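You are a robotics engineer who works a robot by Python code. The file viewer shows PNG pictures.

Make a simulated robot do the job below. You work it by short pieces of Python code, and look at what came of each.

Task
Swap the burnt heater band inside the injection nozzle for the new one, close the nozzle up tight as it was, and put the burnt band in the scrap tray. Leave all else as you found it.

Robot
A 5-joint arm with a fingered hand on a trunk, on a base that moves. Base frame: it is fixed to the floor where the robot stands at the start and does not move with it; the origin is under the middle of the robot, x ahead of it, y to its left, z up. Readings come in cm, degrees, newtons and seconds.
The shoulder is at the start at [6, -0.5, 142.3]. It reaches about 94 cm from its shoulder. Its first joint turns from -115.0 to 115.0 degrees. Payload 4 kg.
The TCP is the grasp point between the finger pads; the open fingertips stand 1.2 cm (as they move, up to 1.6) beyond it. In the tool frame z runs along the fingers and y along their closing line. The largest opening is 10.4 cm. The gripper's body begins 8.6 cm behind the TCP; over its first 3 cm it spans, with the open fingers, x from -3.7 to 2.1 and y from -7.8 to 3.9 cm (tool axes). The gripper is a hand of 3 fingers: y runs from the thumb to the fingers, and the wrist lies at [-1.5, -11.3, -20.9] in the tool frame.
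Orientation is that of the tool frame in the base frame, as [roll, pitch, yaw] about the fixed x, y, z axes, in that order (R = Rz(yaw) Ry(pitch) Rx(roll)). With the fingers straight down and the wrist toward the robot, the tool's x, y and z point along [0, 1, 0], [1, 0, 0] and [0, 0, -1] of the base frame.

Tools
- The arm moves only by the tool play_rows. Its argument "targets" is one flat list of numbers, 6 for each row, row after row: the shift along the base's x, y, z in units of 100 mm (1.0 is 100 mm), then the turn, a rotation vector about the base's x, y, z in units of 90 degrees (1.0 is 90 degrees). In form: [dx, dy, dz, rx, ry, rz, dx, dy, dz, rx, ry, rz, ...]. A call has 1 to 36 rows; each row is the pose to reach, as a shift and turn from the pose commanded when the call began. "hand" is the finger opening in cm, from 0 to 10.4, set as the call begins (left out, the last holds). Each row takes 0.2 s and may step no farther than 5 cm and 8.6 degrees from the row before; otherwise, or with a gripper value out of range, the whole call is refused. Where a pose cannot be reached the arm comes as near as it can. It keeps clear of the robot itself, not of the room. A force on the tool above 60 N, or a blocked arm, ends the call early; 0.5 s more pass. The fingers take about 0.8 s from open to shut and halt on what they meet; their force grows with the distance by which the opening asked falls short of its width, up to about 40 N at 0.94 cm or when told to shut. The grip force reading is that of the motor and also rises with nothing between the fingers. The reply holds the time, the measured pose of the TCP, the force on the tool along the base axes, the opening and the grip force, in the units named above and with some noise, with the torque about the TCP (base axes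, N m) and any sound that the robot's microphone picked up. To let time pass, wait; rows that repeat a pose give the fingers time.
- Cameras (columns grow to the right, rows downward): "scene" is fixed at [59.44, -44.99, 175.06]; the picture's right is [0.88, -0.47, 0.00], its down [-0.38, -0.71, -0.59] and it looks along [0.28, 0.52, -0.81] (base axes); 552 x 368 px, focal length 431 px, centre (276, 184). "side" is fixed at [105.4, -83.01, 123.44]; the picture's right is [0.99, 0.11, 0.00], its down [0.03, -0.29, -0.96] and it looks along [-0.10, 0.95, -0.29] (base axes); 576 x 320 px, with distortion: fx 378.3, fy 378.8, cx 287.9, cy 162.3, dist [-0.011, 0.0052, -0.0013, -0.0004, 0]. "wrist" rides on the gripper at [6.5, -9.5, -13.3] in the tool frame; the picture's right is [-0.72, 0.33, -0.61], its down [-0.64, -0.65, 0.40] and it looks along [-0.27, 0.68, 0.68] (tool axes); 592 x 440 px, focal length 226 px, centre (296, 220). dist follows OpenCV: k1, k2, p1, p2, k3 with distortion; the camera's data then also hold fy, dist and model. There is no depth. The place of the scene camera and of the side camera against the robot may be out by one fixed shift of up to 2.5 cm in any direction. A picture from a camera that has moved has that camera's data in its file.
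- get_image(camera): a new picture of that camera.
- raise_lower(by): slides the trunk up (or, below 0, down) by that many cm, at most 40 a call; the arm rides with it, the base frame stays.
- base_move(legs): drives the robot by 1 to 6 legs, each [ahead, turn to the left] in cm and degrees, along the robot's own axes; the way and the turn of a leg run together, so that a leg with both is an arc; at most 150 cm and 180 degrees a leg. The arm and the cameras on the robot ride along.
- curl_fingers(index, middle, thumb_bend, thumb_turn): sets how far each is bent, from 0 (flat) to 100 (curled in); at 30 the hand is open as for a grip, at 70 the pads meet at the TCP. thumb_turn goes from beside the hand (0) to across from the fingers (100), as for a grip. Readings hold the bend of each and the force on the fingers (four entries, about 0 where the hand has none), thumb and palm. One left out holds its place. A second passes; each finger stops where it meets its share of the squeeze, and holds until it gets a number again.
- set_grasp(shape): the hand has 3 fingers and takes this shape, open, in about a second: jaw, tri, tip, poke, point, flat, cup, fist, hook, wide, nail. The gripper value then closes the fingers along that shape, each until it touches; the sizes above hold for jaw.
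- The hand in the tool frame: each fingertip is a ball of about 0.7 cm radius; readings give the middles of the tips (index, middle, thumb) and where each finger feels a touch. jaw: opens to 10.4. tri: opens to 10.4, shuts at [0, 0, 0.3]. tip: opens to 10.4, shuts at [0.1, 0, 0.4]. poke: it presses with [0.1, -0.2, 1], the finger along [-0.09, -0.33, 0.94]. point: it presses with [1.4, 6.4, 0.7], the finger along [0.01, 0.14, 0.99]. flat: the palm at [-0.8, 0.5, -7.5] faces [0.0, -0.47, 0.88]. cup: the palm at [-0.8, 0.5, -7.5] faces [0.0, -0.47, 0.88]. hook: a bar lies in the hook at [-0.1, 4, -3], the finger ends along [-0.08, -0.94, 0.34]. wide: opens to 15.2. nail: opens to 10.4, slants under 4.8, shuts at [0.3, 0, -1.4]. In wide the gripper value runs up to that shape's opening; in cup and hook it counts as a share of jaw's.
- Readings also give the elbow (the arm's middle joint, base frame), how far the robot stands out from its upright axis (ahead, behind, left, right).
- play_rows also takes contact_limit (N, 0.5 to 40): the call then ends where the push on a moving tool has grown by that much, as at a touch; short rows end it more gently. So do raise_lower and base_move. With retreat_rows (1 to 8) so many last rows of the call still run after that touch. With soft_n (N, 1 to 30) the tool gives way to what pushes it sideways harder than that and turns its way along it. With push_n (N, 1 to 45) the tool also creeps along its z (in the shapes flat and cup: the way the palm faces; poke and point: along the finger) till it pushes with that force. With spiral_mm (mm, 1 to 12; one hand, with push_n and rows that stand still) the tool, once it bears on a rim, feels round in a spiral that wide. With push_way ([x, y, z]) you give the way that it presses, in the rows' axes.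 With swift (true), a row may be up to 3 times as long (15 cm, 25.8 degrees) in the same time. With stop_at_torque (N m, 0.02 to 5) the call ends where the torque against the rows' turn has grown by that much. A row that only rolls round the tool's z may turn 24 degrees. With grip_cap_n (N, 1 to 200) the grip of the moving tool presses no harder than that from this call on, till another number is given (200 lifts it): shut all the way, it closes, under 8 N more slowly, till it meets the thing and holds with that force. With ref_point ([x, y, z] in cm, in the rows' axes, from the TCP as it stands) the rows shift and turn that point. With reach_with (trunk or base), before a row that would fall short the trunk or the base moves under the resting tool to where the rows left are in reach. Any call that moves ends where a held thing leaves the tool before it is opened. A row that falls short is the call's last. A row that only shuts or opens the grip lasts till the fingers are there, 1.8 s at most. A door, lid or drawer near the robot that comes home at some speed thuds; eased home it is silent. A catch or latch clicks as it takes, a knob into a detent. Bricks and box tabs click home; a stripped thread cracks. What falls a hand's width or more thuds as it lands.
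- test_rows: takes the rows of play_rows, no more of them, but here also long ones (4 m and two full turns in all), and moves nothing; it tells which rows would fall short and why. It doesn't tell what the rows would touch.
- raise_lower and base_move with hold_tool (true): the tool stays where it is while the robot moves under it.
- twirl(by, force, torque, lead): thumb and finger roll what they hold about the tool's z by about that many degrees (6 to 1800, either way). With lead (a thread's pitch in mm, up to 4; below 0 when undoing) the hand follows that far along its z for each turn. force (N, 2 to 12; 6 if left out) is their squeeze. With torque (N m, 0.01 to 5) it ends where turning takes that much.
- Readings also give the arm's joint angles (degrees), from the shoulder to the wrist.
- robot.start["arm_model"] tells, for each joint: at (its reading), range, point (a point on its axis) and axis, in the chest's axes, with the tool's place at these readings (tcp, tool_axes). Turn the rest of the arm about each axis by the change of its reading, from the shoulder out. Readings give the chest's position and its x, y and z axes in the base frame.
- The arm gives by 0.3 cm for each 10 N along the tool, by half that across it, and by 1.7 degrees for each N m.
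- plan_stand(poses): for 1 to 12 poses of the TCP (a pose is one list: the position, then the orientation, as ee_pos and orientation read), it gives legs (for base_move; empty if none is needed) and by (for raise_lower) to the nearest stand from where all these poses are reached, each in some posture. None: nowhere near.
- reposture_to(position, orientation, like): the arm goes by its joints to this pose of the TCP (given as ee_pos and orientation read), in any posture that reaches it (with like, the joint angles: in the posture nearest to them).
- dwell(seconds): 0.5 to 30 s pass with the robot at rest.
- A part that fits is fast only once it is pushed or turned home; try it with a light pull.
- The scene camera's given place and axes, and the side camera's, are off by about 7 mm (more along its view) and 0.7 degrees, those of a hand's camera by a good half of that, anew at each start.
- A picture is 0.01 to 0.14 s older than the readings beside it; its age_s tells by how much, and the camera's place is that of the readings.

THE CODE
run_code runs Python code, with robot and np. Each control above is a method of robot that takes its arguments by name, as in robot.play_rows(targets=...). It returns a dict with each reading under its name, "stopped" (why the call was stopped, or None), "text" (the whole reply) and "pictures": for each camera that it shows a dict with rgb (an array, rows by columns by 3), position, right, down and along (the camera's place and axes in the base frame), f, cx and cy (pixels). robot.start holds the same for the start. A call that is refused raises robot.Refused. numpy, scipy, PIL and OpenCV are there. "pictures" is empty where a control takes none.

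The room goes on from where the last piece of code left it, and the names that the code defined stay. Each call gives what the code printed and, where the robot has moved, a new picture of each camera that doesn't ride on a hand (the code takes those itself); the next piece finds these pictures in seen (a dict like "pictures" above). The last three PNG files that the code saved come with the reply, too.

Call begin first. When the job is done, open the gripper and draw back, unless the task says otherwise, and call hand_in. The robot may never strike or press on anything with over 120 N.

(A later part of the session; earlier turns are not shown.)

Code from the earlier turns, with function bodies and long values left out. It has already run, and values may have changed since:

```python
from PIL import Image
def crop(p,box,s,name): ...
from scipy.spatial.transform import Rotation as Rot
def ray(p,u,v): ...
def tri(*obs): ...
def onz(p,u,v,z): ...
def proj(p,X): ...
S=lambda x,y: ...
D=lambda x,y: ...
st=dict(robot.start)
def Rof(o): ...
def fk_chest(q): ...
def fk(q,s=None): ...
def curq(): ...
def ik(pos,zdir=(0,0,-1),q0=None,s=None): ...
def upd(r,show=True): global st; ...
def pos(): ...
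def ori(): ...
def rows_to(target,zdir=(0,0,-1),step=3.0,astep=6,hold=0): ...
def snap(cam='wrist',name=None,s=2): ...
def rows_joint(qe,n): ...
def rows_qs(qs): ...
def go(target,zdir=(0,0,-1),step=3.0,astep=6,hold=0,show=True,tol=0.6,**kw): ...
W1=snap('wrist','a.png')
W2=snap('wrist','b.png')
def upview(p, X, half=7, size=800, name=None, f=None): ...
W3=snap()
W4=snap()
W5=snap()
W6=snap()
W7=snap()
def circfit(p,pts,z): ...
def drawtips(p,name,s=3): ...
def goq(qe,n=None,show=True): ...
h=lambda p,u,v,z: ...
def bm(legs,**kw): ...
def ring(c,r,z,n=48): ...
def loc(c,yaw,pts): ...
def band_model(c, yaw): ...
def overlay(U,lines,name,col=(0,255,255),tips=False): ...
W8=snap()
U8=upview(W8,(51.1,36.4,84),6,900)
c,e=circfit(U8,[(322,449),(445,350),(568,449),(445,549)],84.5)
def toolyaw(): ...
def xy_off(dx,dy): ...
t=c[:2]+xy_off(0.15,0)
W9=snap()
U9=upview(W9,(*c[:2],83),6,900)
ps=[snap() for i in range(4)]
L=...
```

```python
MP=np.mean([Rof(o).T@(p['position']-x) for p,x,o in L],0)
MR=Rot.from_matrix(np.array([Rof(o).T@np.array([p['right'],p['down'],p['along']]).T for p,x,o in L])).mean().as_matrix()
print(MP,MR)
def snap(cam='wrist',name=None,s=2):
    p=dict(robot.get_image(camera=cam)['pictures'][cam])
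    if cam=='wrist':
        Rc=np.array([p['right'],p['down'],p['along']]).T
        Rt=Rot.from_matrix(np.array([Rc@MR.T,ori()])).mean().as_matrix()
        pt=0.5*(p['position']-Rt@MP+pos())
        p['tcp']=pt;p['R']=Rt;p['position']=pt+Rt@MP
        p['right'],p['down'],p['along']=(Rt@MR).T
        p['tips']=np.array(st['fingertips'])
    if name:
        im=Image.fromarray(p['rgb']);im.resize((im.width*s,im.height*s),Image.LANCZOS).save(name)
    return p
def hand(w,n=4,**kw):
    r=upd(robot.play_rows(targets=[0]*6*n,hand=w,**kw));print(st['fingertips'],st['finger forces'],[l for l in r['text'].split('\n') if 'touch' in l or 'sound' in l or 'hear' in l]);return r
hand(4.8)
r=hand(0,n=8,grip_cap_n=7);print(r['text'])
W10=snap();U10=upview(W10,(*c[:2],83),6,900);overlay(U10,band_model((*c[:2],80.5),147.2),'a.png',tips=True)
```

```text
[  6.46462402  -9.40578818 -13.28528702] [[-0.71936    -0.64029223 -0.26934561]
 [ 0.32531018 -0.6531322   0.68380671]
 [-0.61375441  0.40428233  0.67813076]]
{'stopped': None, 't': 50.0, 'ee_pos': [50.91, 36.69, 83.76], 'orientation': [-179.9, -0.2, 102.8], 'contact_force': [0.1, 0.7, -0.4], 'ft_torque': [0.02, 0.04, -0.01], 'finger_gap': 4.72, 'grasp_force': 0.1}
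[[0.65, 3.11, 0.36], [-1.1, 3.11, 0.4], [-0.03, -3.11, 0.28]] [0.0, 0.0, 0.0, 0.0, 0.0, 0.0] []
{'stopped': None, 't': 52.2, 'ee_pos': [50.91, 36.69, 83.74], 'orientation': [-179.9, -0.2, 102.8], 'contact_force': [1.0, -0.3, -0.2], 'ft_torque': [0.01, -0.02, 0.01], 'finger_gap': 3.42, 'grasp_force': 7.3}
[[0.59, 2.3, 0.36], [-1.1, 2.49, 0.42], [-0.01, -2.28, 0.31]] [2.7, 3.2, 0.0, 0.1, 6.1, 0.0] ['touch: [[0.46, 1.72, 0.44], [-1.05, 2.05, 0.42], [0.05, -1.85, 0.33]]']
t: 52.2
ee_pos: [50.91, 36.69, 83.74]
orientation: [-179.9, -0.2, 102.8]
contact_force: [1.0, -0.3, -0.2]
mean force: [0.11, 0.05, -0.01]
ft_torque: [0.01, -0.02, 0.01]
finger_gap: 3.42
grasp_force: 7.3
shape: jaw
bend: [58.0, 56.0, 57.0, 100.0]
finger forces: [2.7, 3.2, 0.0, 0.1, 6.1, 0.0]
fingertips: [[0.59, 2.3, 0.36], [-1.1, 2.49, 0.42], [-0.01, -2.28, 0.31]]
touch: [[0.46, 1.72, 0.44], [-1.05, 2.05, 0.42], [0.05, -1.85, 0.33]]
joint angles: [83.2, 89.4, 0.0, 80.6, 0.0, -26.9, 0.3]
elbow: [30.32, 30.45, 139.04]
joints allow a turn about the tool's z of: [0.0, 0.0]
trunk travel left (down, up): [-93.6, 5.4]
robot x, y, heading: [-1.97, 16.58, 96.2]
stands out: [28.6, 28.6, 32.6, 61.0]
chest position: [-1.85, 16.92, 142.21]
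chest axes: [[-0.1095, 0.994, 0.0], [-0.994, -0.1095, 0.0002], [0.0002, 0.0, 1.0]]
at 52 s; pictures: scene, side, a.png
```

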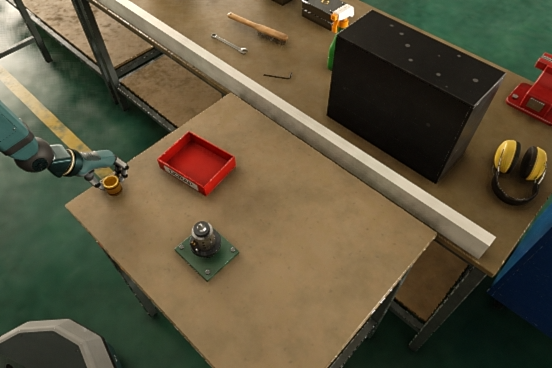

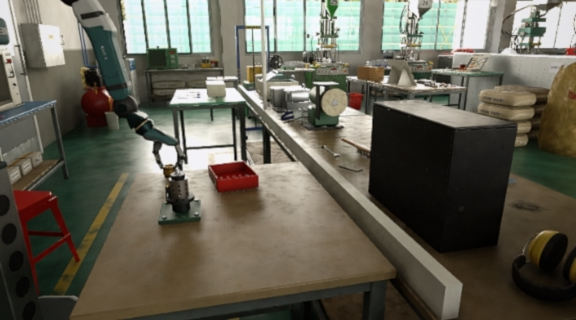

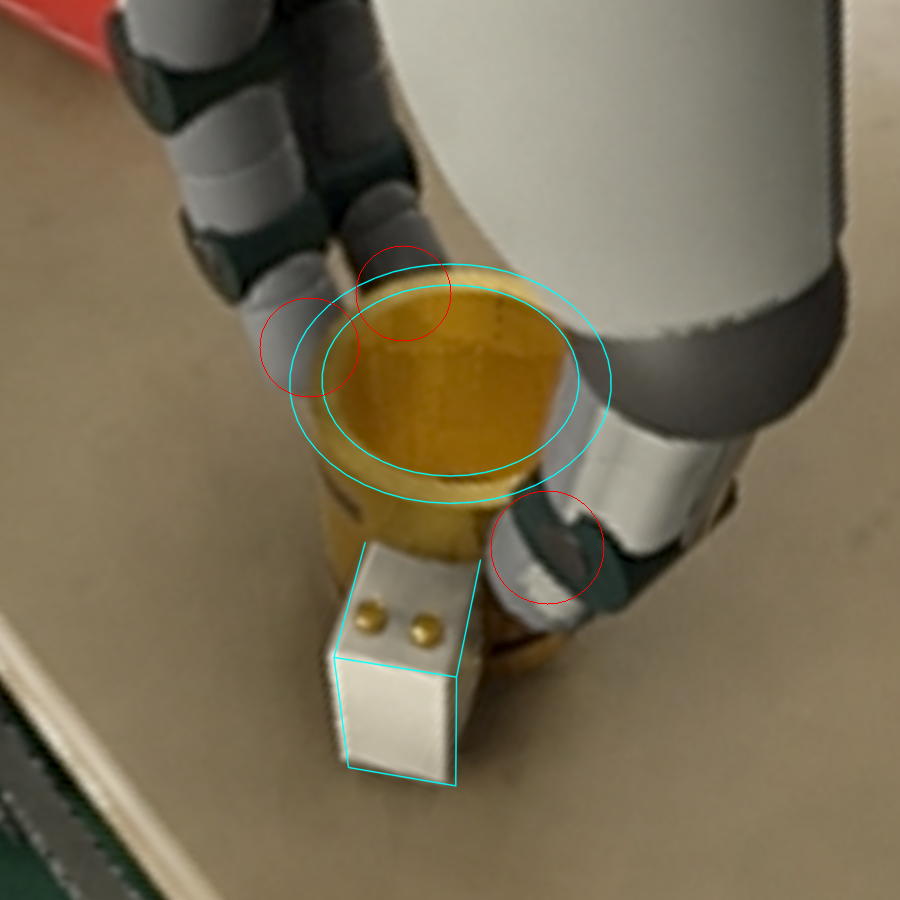

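```python
hand(0,n=3,grip_cap_n=12)
p=pos();go(p+[0,0,3],step=0.8,hold=3);print(st.get('mean force'))
go(p+[0,0,16])
W11=snap();U11=upview(W11,W11['tcp']+[0,0,-0.75],6,900,'a.png');print(st['fingertips'],st['touch'])
```

```text
{'stopped': None, 't': 52.9, 'ee_pos': [50.91, 36.69, 83.74], 'orientation': [-179.9, -0.2, 102.8], 'contact_force': [0.3, -0.2, -0.3], 'ft_torque': [0.0, -0.02, 0.02], 'finger_gap': 3.28, 'grasp_force': 12.6}
[[0.62, 2.31, 0.21], [-1.1, 2.43, 0.43], [-0.01, -2.28, 0.31]] [5.6, 4.6, 0.1, 0.0, 10.4, 0.1] ['touch: [[0.4, 1.81, 0.35], [-1.1, 1.99, 0.46], [-0.04, -1.76, 0.28]]']
{'stopped': None, 't': 54.6, 'ee_pos': [50.93, 36.73, 86.84], 'orientation': [-179.7, 0.1, 103.3], 'contact_force': [-0.1, -0.2, -0.3], 'ft_torque': [0.0, 0.01, 0.04], 'finger_gap': 3.28, 'grasp_force': 11.8}
[-0.17, -0.25, -1.16]
{'stopped': None, 't': 56.1, 'ee_pos': [50.77, 36.72, 99.72], 'orientation': [179.8, 0.0, 103.0], 'contact_force': [0.6, -0.2, -1.5], 'ft_torque': [0.02, -0.04, 0.01], 'finger_gap': 3.29, 'grasp_force': 12.1}
[[0.59, 2.32, 0.42], [-1.1, 2.43, 0.43], [-0.01, -2.28, 0.31]] [[0.35, 1.74, 0.27], [-1.08, 1.92, 0.45], [0.04, -1.86, 0.28]]
at 56 s; pictures: scene, side, a.png
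```

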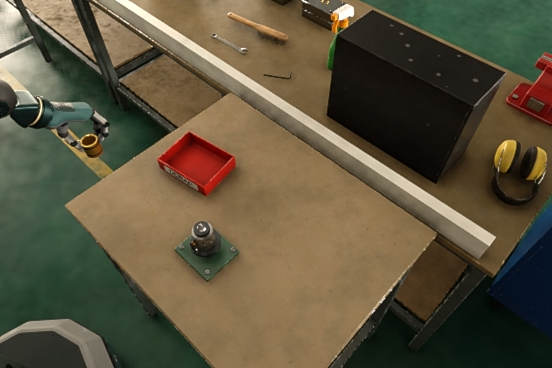

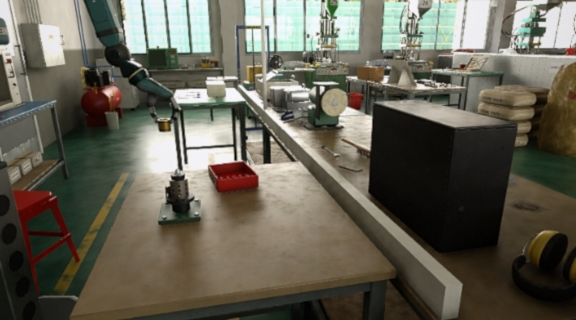

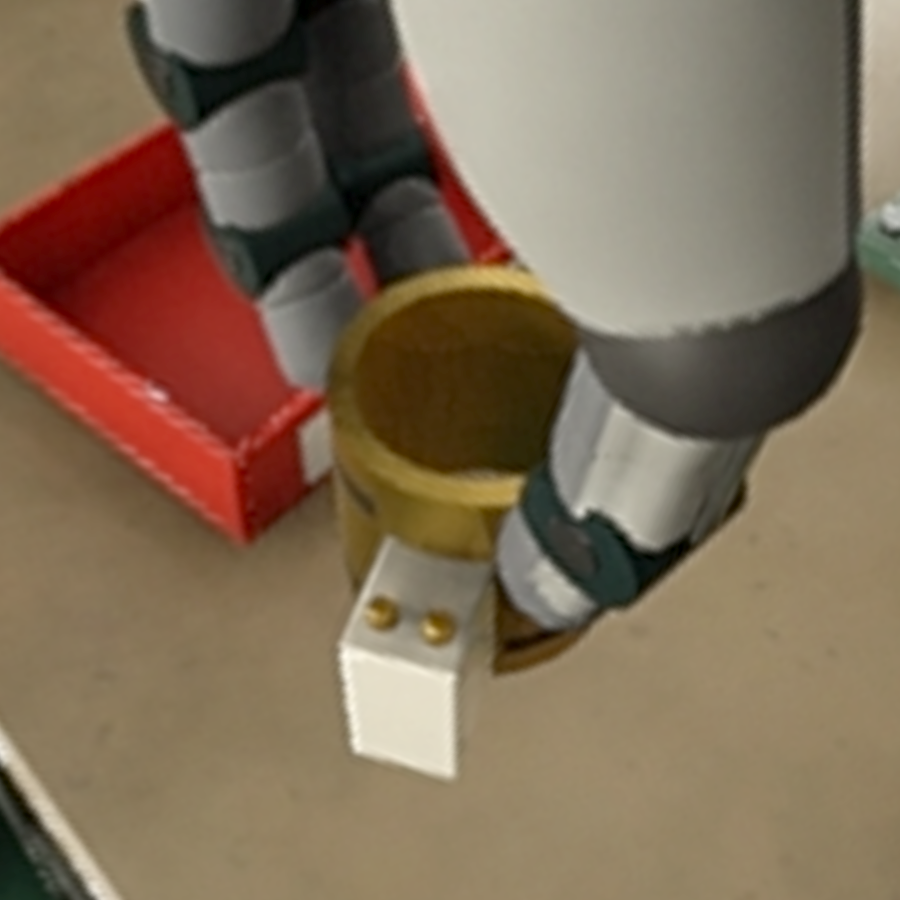

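```python
go(pos()+[0,0,5])
bm([[0,11.3],[-65,0]])
x,y,hd=st['robot x, y, heading'];d=np.array([x,y])-[38.9,-61.9];h2=np.degrees(np.arctan2(d[1],d[0]));print(h2,np.linalg.norm(d))
bm([[0,float(h2-hd)],[-float(np.linalg.norm(d)),0]])
bm([[0,float(120-st['robot x, y, heading'][2])]])
print(st['fingertips'],st['finger forces'],st['joint angles'])
```

```text
{'stopped': None, 't': 57.5, 'ee_pos': [50.9, 36.7, 104.7], 'orientation': [179.9, 0.0, 103.0], 'contact_force': [-0.1, 0.6, -1.2], 'ft_torque': [0.0, -0.03, 0.0], 'finger_gap': 3.22, 'grasp_force': 11.8}
{'stopped': None, 't': 62.0, 'ee_pos': [65.53, -15.31, 104.72], 'orientation': [179.9, 0.1, 114.5], 'contact_force': [0.1, -0.4, -0.3], 'ft_torque': [0.03, -0.04, -0.03], 'finger_gap': 3.16, 'grasp_force': 11.9}
[18.19, -45.26, 107.7] [17.86, -45.16, 142.27]
141.21893814628618 26.56677812607317
{'stopped': None, 't': 65.6, 'ee_pos': [61.68, -10.44, 104.66], 'orientation': [179.9, 0.1, 148.1], 'contact_force': [-0.2, -0.9, 0.3], 'ft_torque': [-0.03, -0.01, 0.01], 'finger_gap': 3.16, 'grasp_force': 11.8}
[38.64, -62.25, 141.3] [38.53, -61.82, 142.3]
{'stopped': None, 't': 67.3, 'ee_pos': [78.87, -22.52, 104.72], 'orientation': [179.8, 0.0, 126.6], 'contact_force': [-0.3, 0.5, -1.5], 'ft_torque': [-0.01, 0.0, 0.01], 'finger_gap': 3.15, 'grasp_force': 11.8}
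[38.72, -61.69, 119.9] [38.63, -61.95, 142.38]
[[0.67, 2.19, 0.48], [-1.01, 2.37, 0.35], [-0.05, -2.32, 0.3]] [5.3, 4.5, 0.0, 0.0, 9.7, 0.0] [83.2, 55.4, 0.0, 108.1, 0.0, -20.6, 0.0]
at 67 s; pictures: scene, side
```

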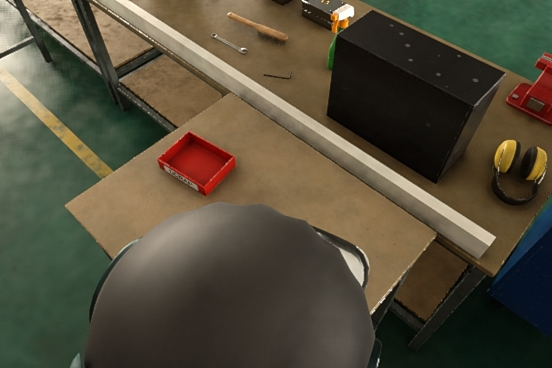

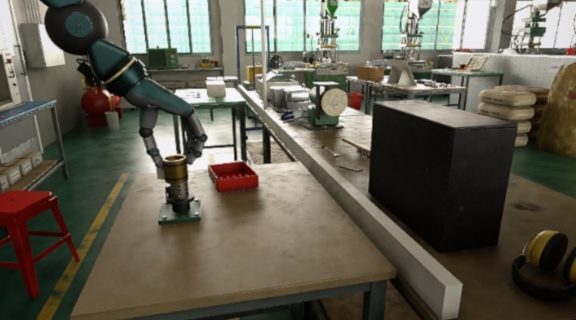

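```python
go((76,-12,97))
r=upd(robot.raise_lower(by=-18,hold_tool=True));print(r['text'])
W12=snap('wrist','b.png');U12=upview(W12,W12['tcp']+[0,0,-0.75],6,900,'a.png')
```

```text
{'stopped': None, 't': 69.6, 'ee_pos': [75.98, -12.12, 96.82], 'orientation': [-179.8, 0.1, 136.5], 'contact_force': [0.7, 0.6, -0.8], 'ft_torque': [0.02, -0.04, -0.01], 'finger_gap': 3.11, 'grasp_force': 12.3}
{'stopped': None, 't': 72.8, 'ee_pos': [75.99, -12.06, 96.99], 'orientation': [-179.8, 0.1, 136.5], 'contact_force': [0.4, 0.4, -0.9], 'ft_torque': [-0.01, 0.01, 0.0], 'finger_gap': 3.11, 'grasp_force': 11.4}
t: 72.8
ee_pos: [75.99, -12.06, 96.99]
orientation: [-179.8, 0.1, 136.5]
contact_force: [0.4, 0.4, -0.9]
ft_torque: [-0.01, 0.01, 0.0]
finger_gap: 3.11
grasp_force: 11.4
shape: jaw
bend: [59.0, 57.0, 59.0, 100.0]
finger forces: [5.3, 4.5, 0.0, 0.1, 9.7, 0.0]
fingertips: [[0.67, 2.19, 0.48], [-1.01, 2.37, 0.35], [-0.05, -2.32, 0.3]]
touch: [[0.38, 1.82, 0.4], [-1.07, 1.94, 0.42], [-0.1, -1.77, 0.26]]
joint angles: [73.6, 45.1, 0.0, 102.5, 0.0, -4.5, -0.1]
elbow: [54.01, -37.22, 146.0]
trunk travel left (down, up): [-75.6, 23.4]
robot x, y, heading: [38.72, -61.69, 119.9]
stands out: [29.3, 28.6, 32.6, 63.7]
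chest position: [38.61, -61.97, 124.5]
chest axes: [[-0.499, 0.8666, 0.0], [-0.8666, -0.499, 0.0001], [0.0001, 0.0001, 1.0]]
at 73 s; pictures: scene, side, b.png, a.png
```

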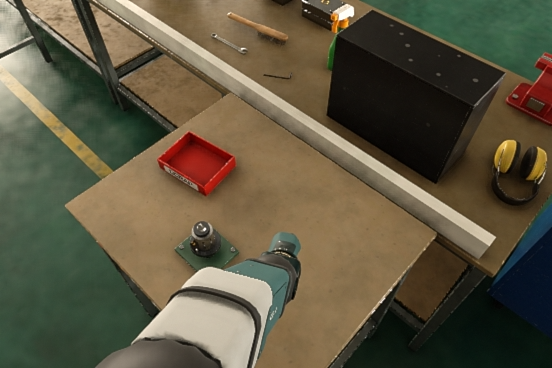

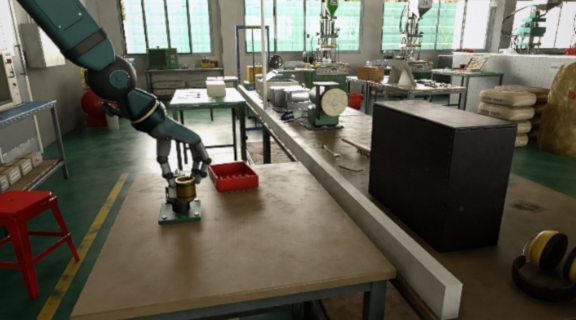

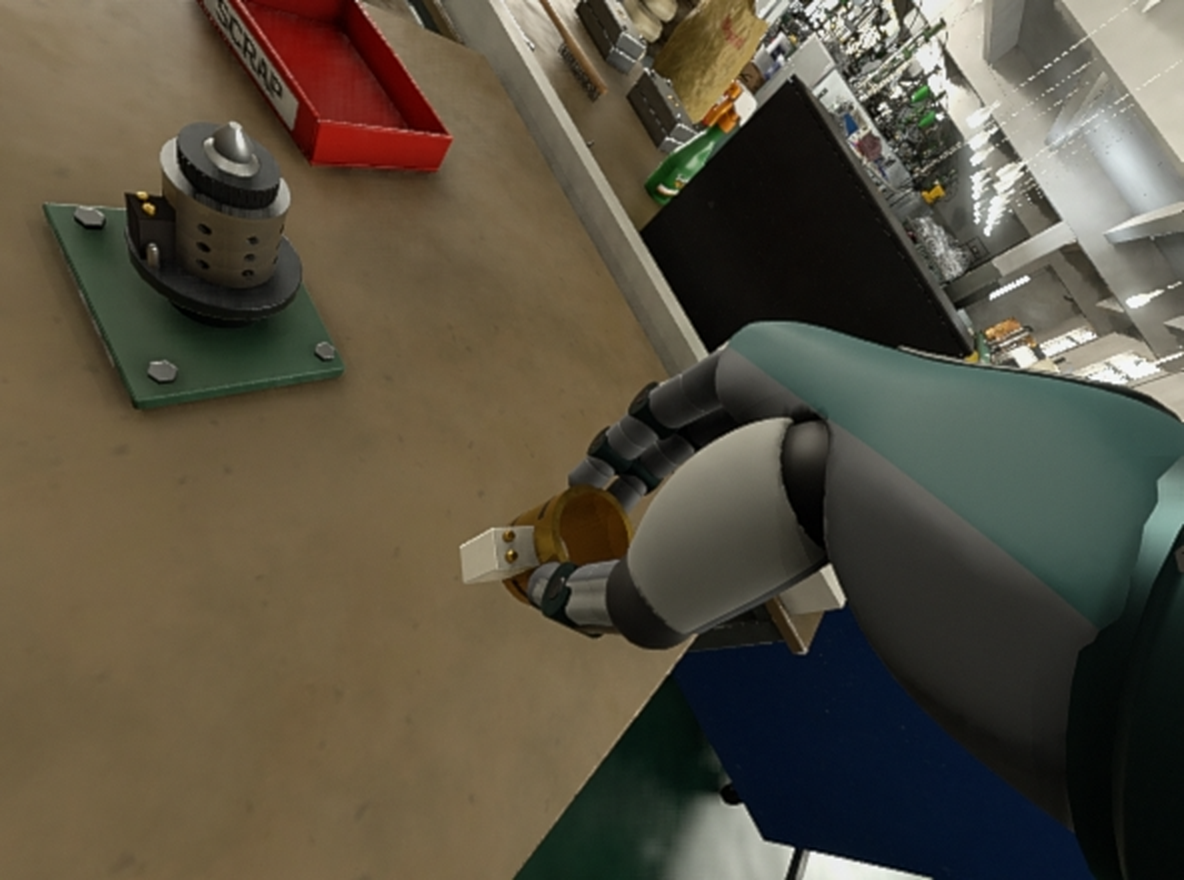

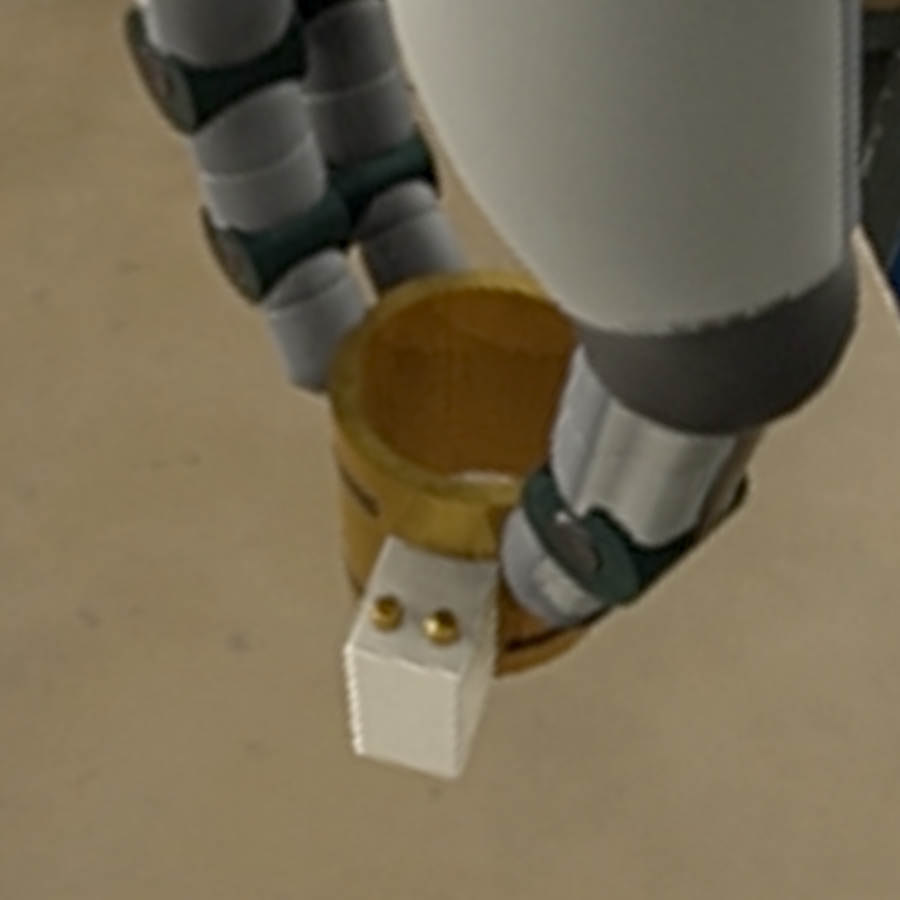

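```python
go((86,-11,90));go((86,-11,85),hold=2)
r=go((86,-11,83.0),step=0.15,contact_limit=3);print(r['text'])
r=upd(robot.dwell(seconds=0.6));print(st.get('mean force'))
```

```text
{'stopped': None, 't': 74.2, 'ee_pos': [86.1, -11.17, 89.91], 'orientation': [-179.8, 0.0, 131.0], 'contact_force': [1.0, 0.4, 0.4], 'ft_torque': [-0.04, 0.01, 0.02], 'finger_gap': 3.16, 'grasp_force': 12.2}
{'stopped': None, 't': 75.1, 'ee_pos': [85.88, -10.96, 85.08], 'orientation': [179.8, -0.1, 130.9], 'contact_force': [0.3, 0.8, -1.3], 'ft_torque': [0.0, -0.02, 0.0], 'finger_gap': 3.25, 'grasp_force': 12.0}
{'stopped': "stopped in row 12: the force on the tool changed by as much as was asked; the commanded pose now lies on the row's line, as far along as the tool got", 't': 78.0, 'ee_pos': [85.88, -10.86, 83.66], 'orientation': [179.8, -0.1, 130.9], 'contact_force': [-0.3, 0.0, 0.7], 'ft_torque': [0.02, 0.0, -0.01], 'finger_gap': 3.22, 'grasp_force': 12.0}
t: 78.0
ee_pos: [85.88, -10.86, 83.66]
orientation: [179.8, -0.1, 130.9]
contact_force: [-0.3, 0.0, 0.7]
ft_torque: [0.02, 0.0, -0.01]
finger_gap: 3.22
grasp_force: 12.0
shape: jaw
bend: [59.0, 57.0, 58.0, 100.0]
finger forces: [5.6, 4.5, 0.0, 0.0, 9.9, 0.1]
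fingertips: [[0.56, 2.22, 0.28], [-1.01, 2.37, 0.35], [-0.03, -2.32, 0.31]]
touch: [[0.36, 1.79, 0.42], [-1.09, 1.94, 0.41], [-0.02, -1.81, 0.33]]
joint angles: [79.0, 71.7, 0.0, 73.6, 0.0, -2.6, 0.1]
elbow: [60.9, -34.68, 131.64]
joints allow a turn about the tool's z of: [0.0, 0.0]
trunk travel left (down, up): [-75.9, 23.1]
robot x, y, heading: [38.72, -61.69, 119.9]
stands out: [28.6, 28.6, 32.6, 72.8]
chest position: [38.61, -61.98, 124.5]
chest axes: [[-0.499, 0.8666, 0.0001], [-0.8666, -0.499, 0.0], [0.0, -0.0001, 1.0]]
stopped in row 12: the force on the tool changed by as much as was asked; the commanded pose now lies on the row's line, as far along as the tool got
{'stopped': None, 't': 78.5, 'ee_pos': [85.94, -11.08, 83.72], 'orientation': [179.8, 0.1, 130.7], 'contact_force': [0.1, 0.8, 1.3], 'ft_torque': [-0.01, -0.02, 0.0], 'finger_gap': 3.22, 'grasp_force': 11.3}
[-0.27, 0.24, 0.46]
at 79 s; pictures: scene, side
```

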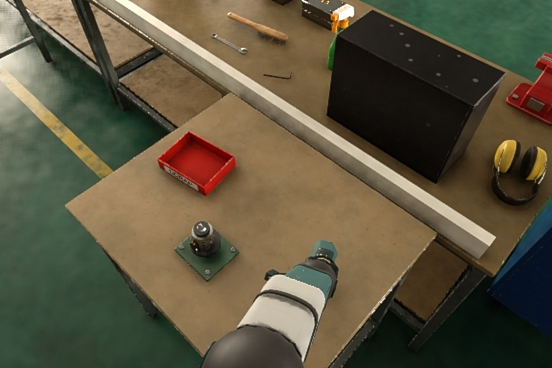

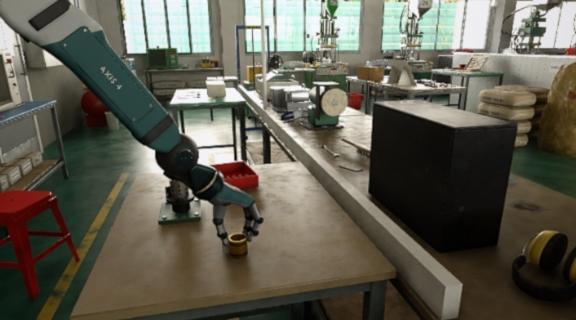

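```python
PB=pos().copy()
Wb0=snap();Ub0=upview(Wb0,Wb0['tcp']+[0,0,-0.75],6,900)
hand(4.5);hand(7)
Wb1=snap();Ub1=upview(Wb1,Wb1['tcp']+[0,0,-0.75],6,900,'a.png')
go(PB+[0,0,5]);go(PB+[0,0,15])
r=upd(robot.set_grasp(shape='tip'));print(st['fingertips'],st['bend'])
hand(6.5)
N=np.array([66.15,7.75,90.])
go((66.15,7.75,98),hold=2)
Wn1=snap();Un1=upview(Wn1,N,6,900,'b.png')
go((70,1,96),hold=2);go((71,0,92),hold=2)
Wn2=snap();Un2=upview(Wn2,N,6,900,'c.png')
```

```text
{'stopped': None, 't': 80.7, 'ee_pos': [85.99, -10.88, 83.69], 'orientation': [179.7, -0.1, 130.9], 'contact_force': [0.5, 1.1, -0.7], 'ft_torque': [0.0, -0.01, -0.02], 'finger_gap': 4.37, 'grasp_force': 0.0}
[[0.58, 2.85, 0.41], [-1.06, 3.05, 0.41], [-0.02, -3.13, 0.31]] [0.0, 0.1, 0.0, 0.0, 0.0, 0.1] []
{'stopped': None, 't': 82.0, 'ee_pos': [86.0, -10.89, 83.69], 'orientation': [179.7, -0.1, 130.9], 'contact_force': [-0.4, -0.5, 0.2], 'ft_torque': [0.0, 0.0, 0.0], 'finger_gap': 6.94, 'grasp_force': 0.1}
[[0.64, 4.21, 0.43], [-1.08, 4.2, 0.39], [0.02, -4.36, 0.25]] [0.0, 0.0, 0.0, 0.0, 0.0, 0.1] []
{'stopped': None, 't': 82.9, 'ee_pos': [85.92, -11.21, 88.63], 'orientation': [-179.8, 0.2, 131.3], 'contact_force': [0.7, -0.2, 0.8], 'ft_torque': [0.01, -0.01, 0.0], 'finger_gap': 6.95, 'grasp_force': 0.1}
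{'stopped': None, 't': 84.1, 'ee_pos': [86.02, -10.96, 98.79], 'orientation': [-180.0, 0.0, 131.0], 'contact_force': [0.3, 0.5, -0.2], 'ft_torque': [-0.01, -0.02, -0.01], 'finger_gap': 6.95, 'grasp_force': 0.0}
{'stopped': None, 't': 85.0, 'ee_pos': [86.01, -10.94, 98.76], 'orientation': [-179.9, 0.0, 131.0], 'contact_force': [0.5, -1.0, -0.3], 'ft_torque': [-0.02, -0.01, 0.01], 'finger_gap': 9.09, 'grasp_force': 0.1}
[[-0.01, 5.89, 0.19], [-0.86, -0.26, -4.49], [-0.04, -5.89, 0.09]] [31.0, 92.0, 35.0, 98.0]
{'stopped': None, 't': 86.7, 'ee_pos': [86.01, -10.94, 98.76], 'orientation': [-179.9, 0.0, 131.0], 'contact_force': [0.0, 0.3, 0.2], 'ft_torque': [-0.03, 0.01, -0.02], 'finger_gap': 6.59, 'grasp_force': 0.1}
[[0.04, 3.92, 0.38], [-0.88, -0.33, -4.67], [0.02, -3.99, 0.35]] [0.1, 0.0, 0.1, 0.0, 0.0, 0.1] []
{'stopped': None, 't': 89.2, 'ee_pos': [66.21, 7.69, 98.05], 'orientation': [-180.0, -0.4, 153.1], 'contact_force': [-0.1, -0.5, 0.8], 'ft_torque': [0.03, -0.01, 0.01], 'finger_gap': 6.59, 'grasp_force': 0.1}
{'stopped': None, 't': 90.2, 'ee_pos': [69.76, 1.15, 95.97], 'orientation': [179.7, 0.3, 148.4], 'contact_force': [0.4, -0.2, -0.5], 'ft_torque': [-0.01, 0.0, -0.01], 'finger_gap': 6.59, 'grasp_force': 0.1}
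{'stopped': None, 't': 91.1, 'ee_pos': [71.06, -0.13, 92.0], 'orientation': [-179.7, 0.0, 146.5], 'contact_force': [0.1, 0.0, 0.6], 'ft_torque': [-0.03, -0.01, -0.01], 'finger_gap': 6.59, 'grasp_force': 0.0}
at 91 s; pictures: scene, side, a.png, b.png, c.png
```

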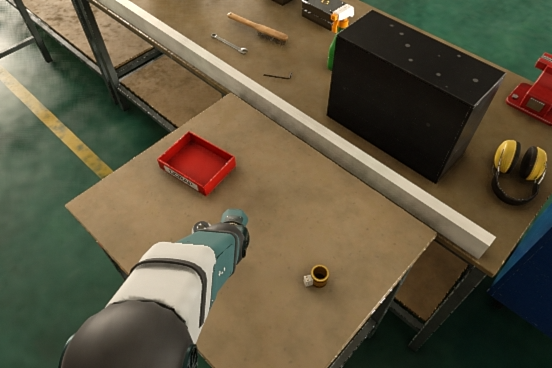

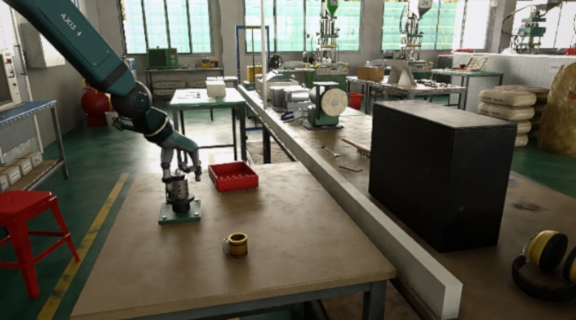

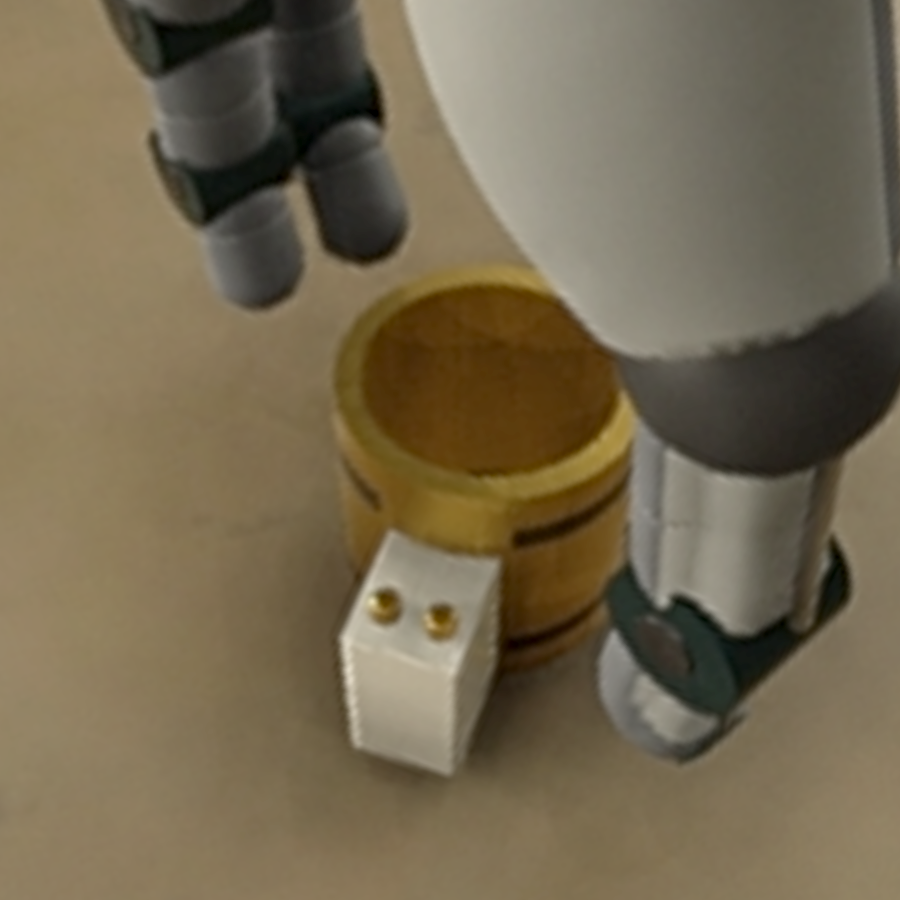

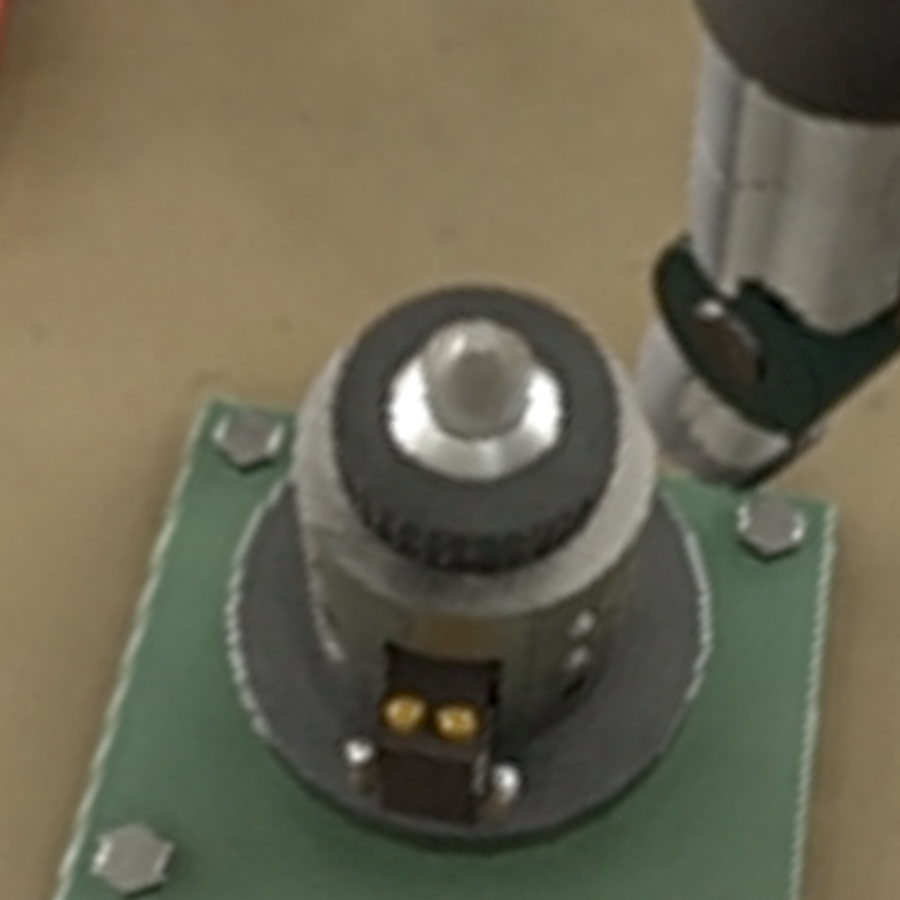

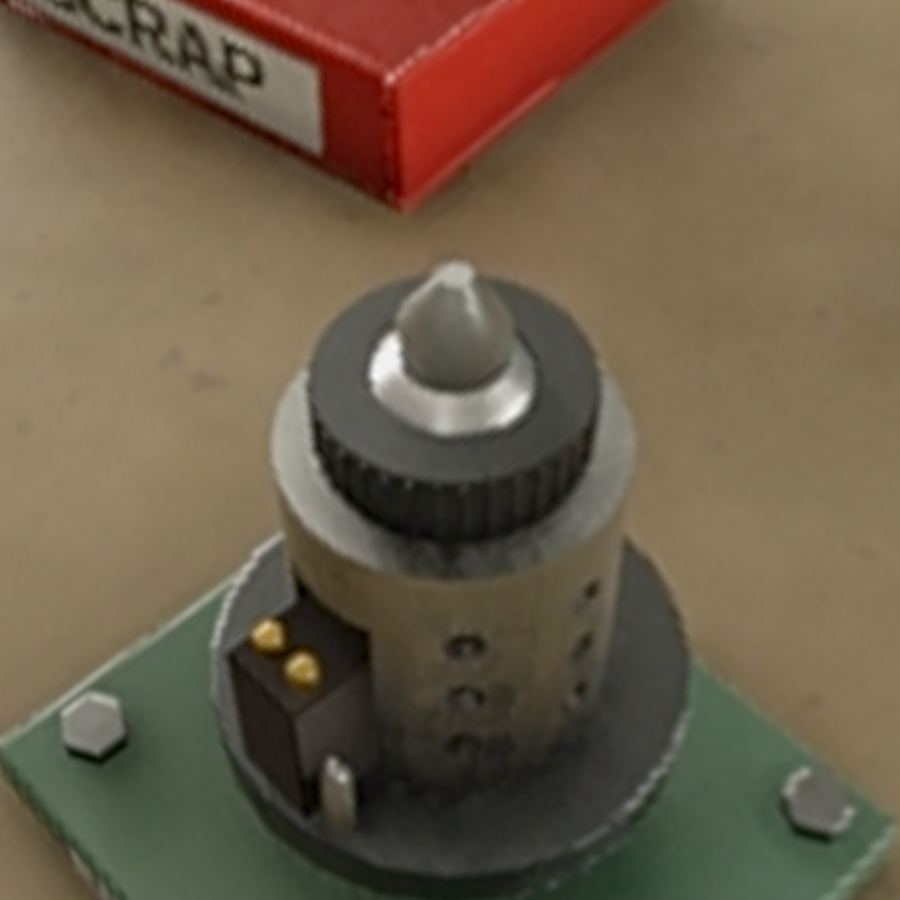

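```python
print('goldL',tri((Un1,404,711),(Un2,268,635)),'goldR',tri((Un1,457,719),(Un2,302,668)))
print('pinR',tri((Un1,504,776),(Un2,335,764)),'tip',tri((Un1,479,330),(Un2,457,270)))
print('boltFL',tri((Un1,132,855),(Un1,132,855.1)) if 0 else '', 'boltBR',tri((Un1,771,525),(Un2,817,799)))
for z in (91.5,91.7,91.9):
    print(z,circfit(Un1,[(333,412),(620,412),(476,286),(476,535)],z),circfit(Un2,[(309,378),(602,378),(456,481),(380,290),(535,293)],z))
for z in (90.3,90.5,90.7):
    print(z,circfit(Un1,[(293,465),(657,465),(475,616),(350,578),(600,572)],z),circfit(Un2,[(272,445),(637,445),(455,578),(340,547),(570,547)],z))
```

```text
goldL (array([63.04,  6.68, 88.95]), [0.04, 0.04]) goldR (array([63.26,  6.02, 88.98]), [0.03, 0.03])
pinR (array([63.31,  5.31, 87.61]), [0.06, 0.06]) tip (array([66.  ,  7.28, 93.65]), [0.02, 0.02])
boltFL  boltBR (array([70.97,  4.02, 82.84]), [0.05, 0.05])
91.5 (array([66.17,  7.38,  1.79]), np.float64(0.0)) (array([66.21,  7.72,  1.81]), np.float64(0.03))
91.7 (array([66.06,  7.33,  1.78]), np.float64(0.01)) (array([66.13,  7.55,  1.79]), np.float64(0.03))
91.9 (array([65.97,  7.27,  1.76]), np.float64(0.01)) (array([66.04,  7.37,  1.76]), np.float64(0.03))
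90.3 (array([66.18,  7.41,  2.4 ]), np.float64(0.04)) (array([66.24,  7.8 ,  2.41]), np.float64(0.0))
90.5 (array([66.1 ,  7.37,  2.38]), np.float64(0.04)) (array([66.17,  7.64,  2.38]), np.float64(0.01))
90.7 (array([66.  ,  7.31,  2.35]), np.float64(0.04)) (array([66.09,  7.47,  2.34]), np.float64(0.0))
at 91 s; pictures: none, as the robot has not moved
```

```python
go((70,1,97));go((66.05,7.35,97));go((66.05,7.35,94.5),hold=2)
Wn3=snap();Un3=upview(Wn3,N,6,900,'a.png')
go((66.05,7.35,92.6),step=0.5,hold=2,contact_limit=4)
Wn4=snap();Un4=upview(Wn4,N,6,900);overlay(Un4,[ring((66.05,7.35),1.79,91.8),ring((66.05,7.35),2.36,90.65)],'b.png',tips=True)
Sd=snap('side');crop(Sd,(140,140,220,230),10,'c.png')
```

```text
{'stopped': None, 't': 92.0, 'ee_pos': [70.14, 1.1, 97.07], 'orientation': [179.8, 0.0, 147.9], 'contact_force': [-0.1, 0.0, -0.2], 'ft_torque': [0.02, -0.01, -0.01], 'finger_gap': 6.59, 'grasp_force': 0.0}
{'stopped': None, 't': 93.0, 'ee_pos': [65.94, 7.23, 97.04], 'orientation': [-179.9, 0.1, 153.5], 'contact_force': [-0.9, -0.6, -0.3], 'ft_torque': [0.0, -0.01, 0.01], 'finger_gap': 6.59, 'grasp_force': 0.1}
{'stopped': None, 't': 93.7, 'ee_pos': [66.04, 7.37, 94.53], 'orientation': [-179.9, 0.1, 153.5], 'contact_force': [0.0, 0.6, -0.3], 'ft_torque': [0.0, 0.0, 0.02], 'finger_gap': 6.59, 'grasp_force': 0.0}
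{'stopped': None, 't': 95.1, 'ee_pos': [65.96, 7.43, 92.54], 'orientation': [-179.9, 0.1, 153.5], 'contact_force': [0.6, -0.9, -0.7], 'ft_torque': [0.01, 0.01, -0.02], 'finger_gap': 6.59, 'grasp_force': 0.0}
at 95 s; pictures: scene, side, a.png, b.png, c.png
```

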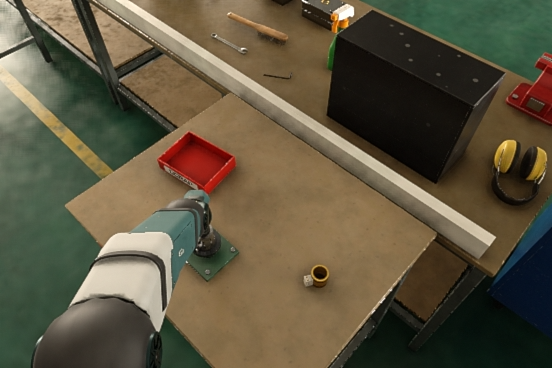

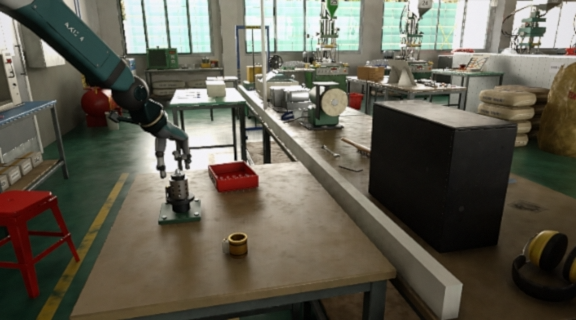

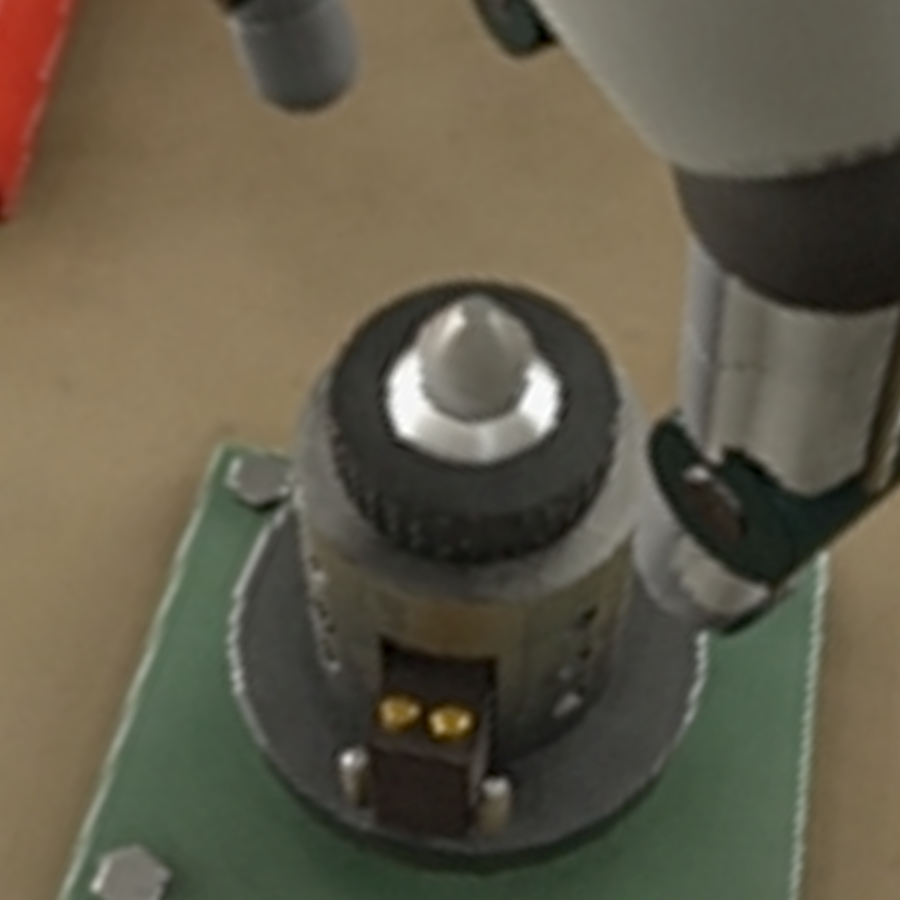

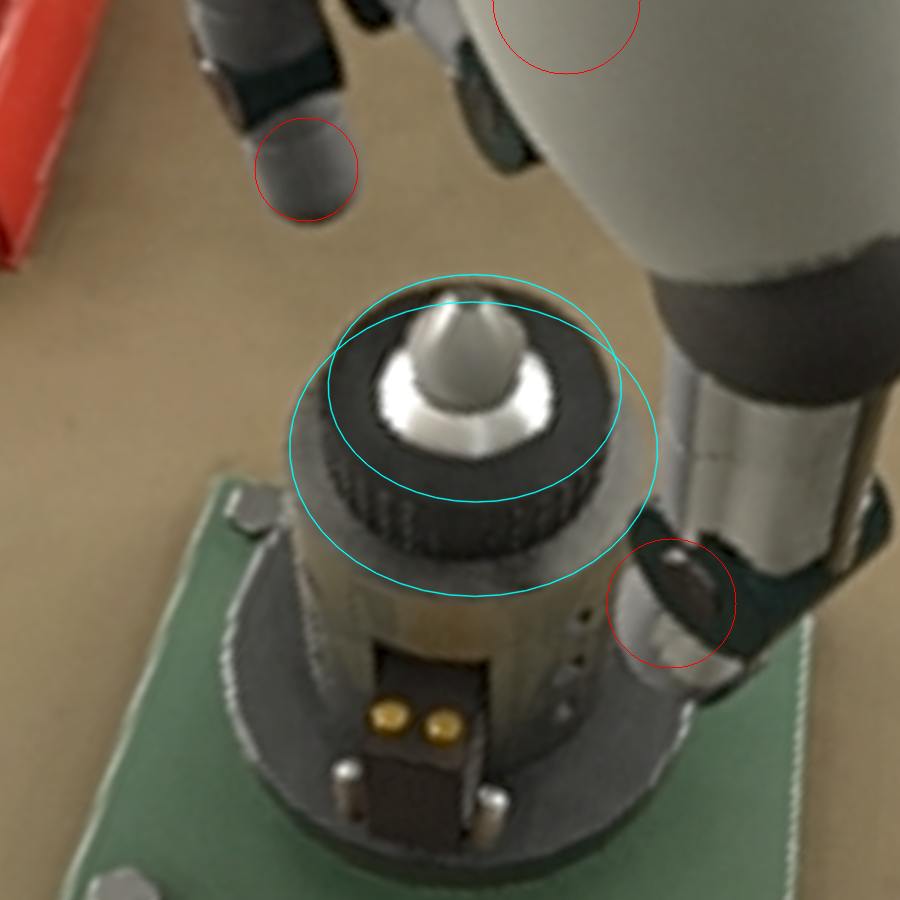

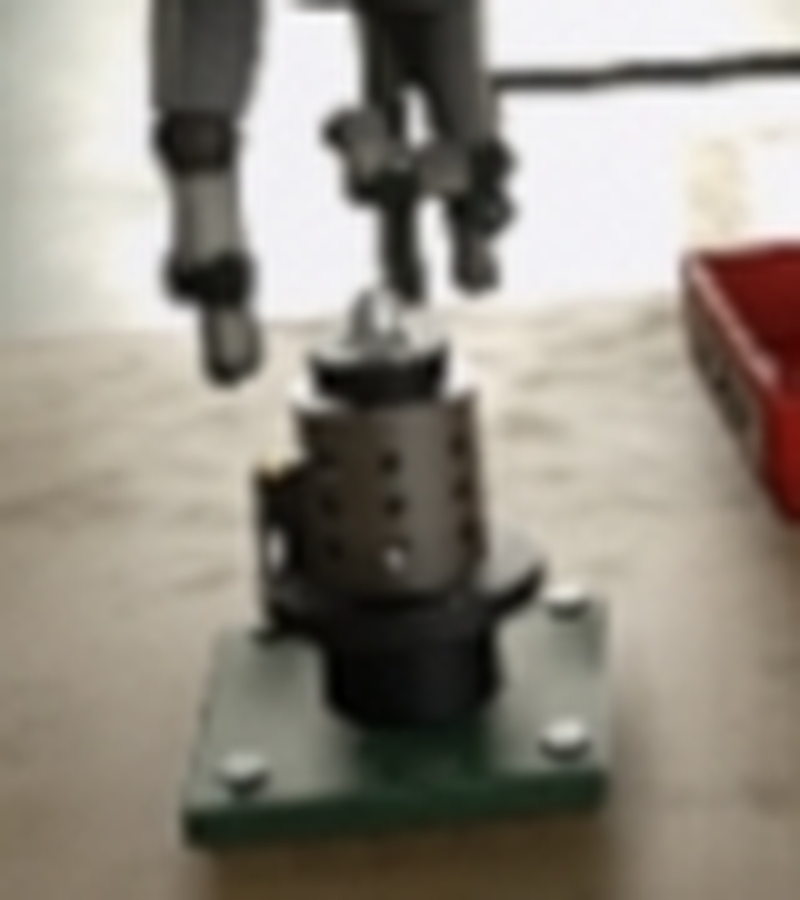

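```python
for z in (91.6,91.8):
    print(z,circfit(Un3,[(329,400),(618,400),(473,280),(473,517)],z),circfit(Un4,[(319,393),(614,393),(467,281),(467,506)],z))
hand(4.2)
r=go((66.0,7.38,91.0),step=0.1,contact_limit=2.5);print(r['text'])
Wn5=snap();Un5=upview(Wn5,N,6,900);overlay(Un5,[ring((66.0,7.38),1.79,91.7)],'b.png',tips=True)
```

```text
91.6 (array([66.12,  7.4 ,  1.8 ]), np.float64(0.0)) (array([66.06,  7.46,  1.8 ]), np.float64(0.02))
91.8 (array([66.  ,  7.33,  1.78]), np.float64(0.0)) (array([65.92,  7.39,  1.78]), np.float64(0.02))
{'stopped': None, 't': 96.7, 'ee_pos': [65.96, 7.43, 92.54], 'orientation': [-179.9, 0.1, 153.5], 'contact_force': [0.4, 0.1, -0.8], 'ft_torque': [-0.02, -0.01, 0.01], 'finger_gap': 4.07, 'grasp_force': 0.0}
[[0.06, 2.82, 0.46], [-0.88, -0.33, -4.67], [0.06, -2.93, 0.27]] [0.0, 0.0, 0.0, 0.0, 0.0, 0.0] []
{'stopped': None, 't': 100.4, 'ee_pos': [66.03, 7.33, 90.93], 'orientation': [180.0, 0.1, 153.5], 'contact_force': [0.0, 0.8, 1.5], 'ft_torque': [0.03, -0.05, -0.01], 'finger_gap': 4.12, 'grasp_force': 0.0}
t: 100.4
ee_pos: [66.03, 7.33, 90.93]
orientation: [180.0, 0.1, 153.5]
contact_force: [0.0, 0.8, 1.5]
ft_torque: [0.03, -0.05, -0.01]
finger_gap: 4.12
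grasp_force: 0.0
shape: tip
bend: [53.0, 93.0, 55.0, 100.0]
finger forces: [1.2, 0.0, 0.0, 0.1, 0.0, 0.0]
fingertips: [[0.06, 2.82, 0.46], [-0.88, -0.33, -4.67], [0.06, -2.93, 0.27]]
touch: [[-0.04, 2.63, 0.85], -, -]
joint angles: [56.6, 65.7, 0.0, 70.9, 0.0, 6.4, -0.2]
elbow: [50.33, -27.67, 135.23]
joints allow a turn about the tool's z of: [0.0, 0.0]
trunk travel left (down, up): [-75.9, 23.1]
robot x, y, heading: [38.72, -61.69, 119.9]
stands out: [50.3, 28.6, 32.6, 63.1]
chest position: [38.61, -61.97, 124.51]
chest axes: [[-0.499, 0.8666, 0.0], [-0.8666, -0.499, 0.0], [0.0, 0.0, 1.0]]
at 100 s; pictures: scene, side, b.png
```

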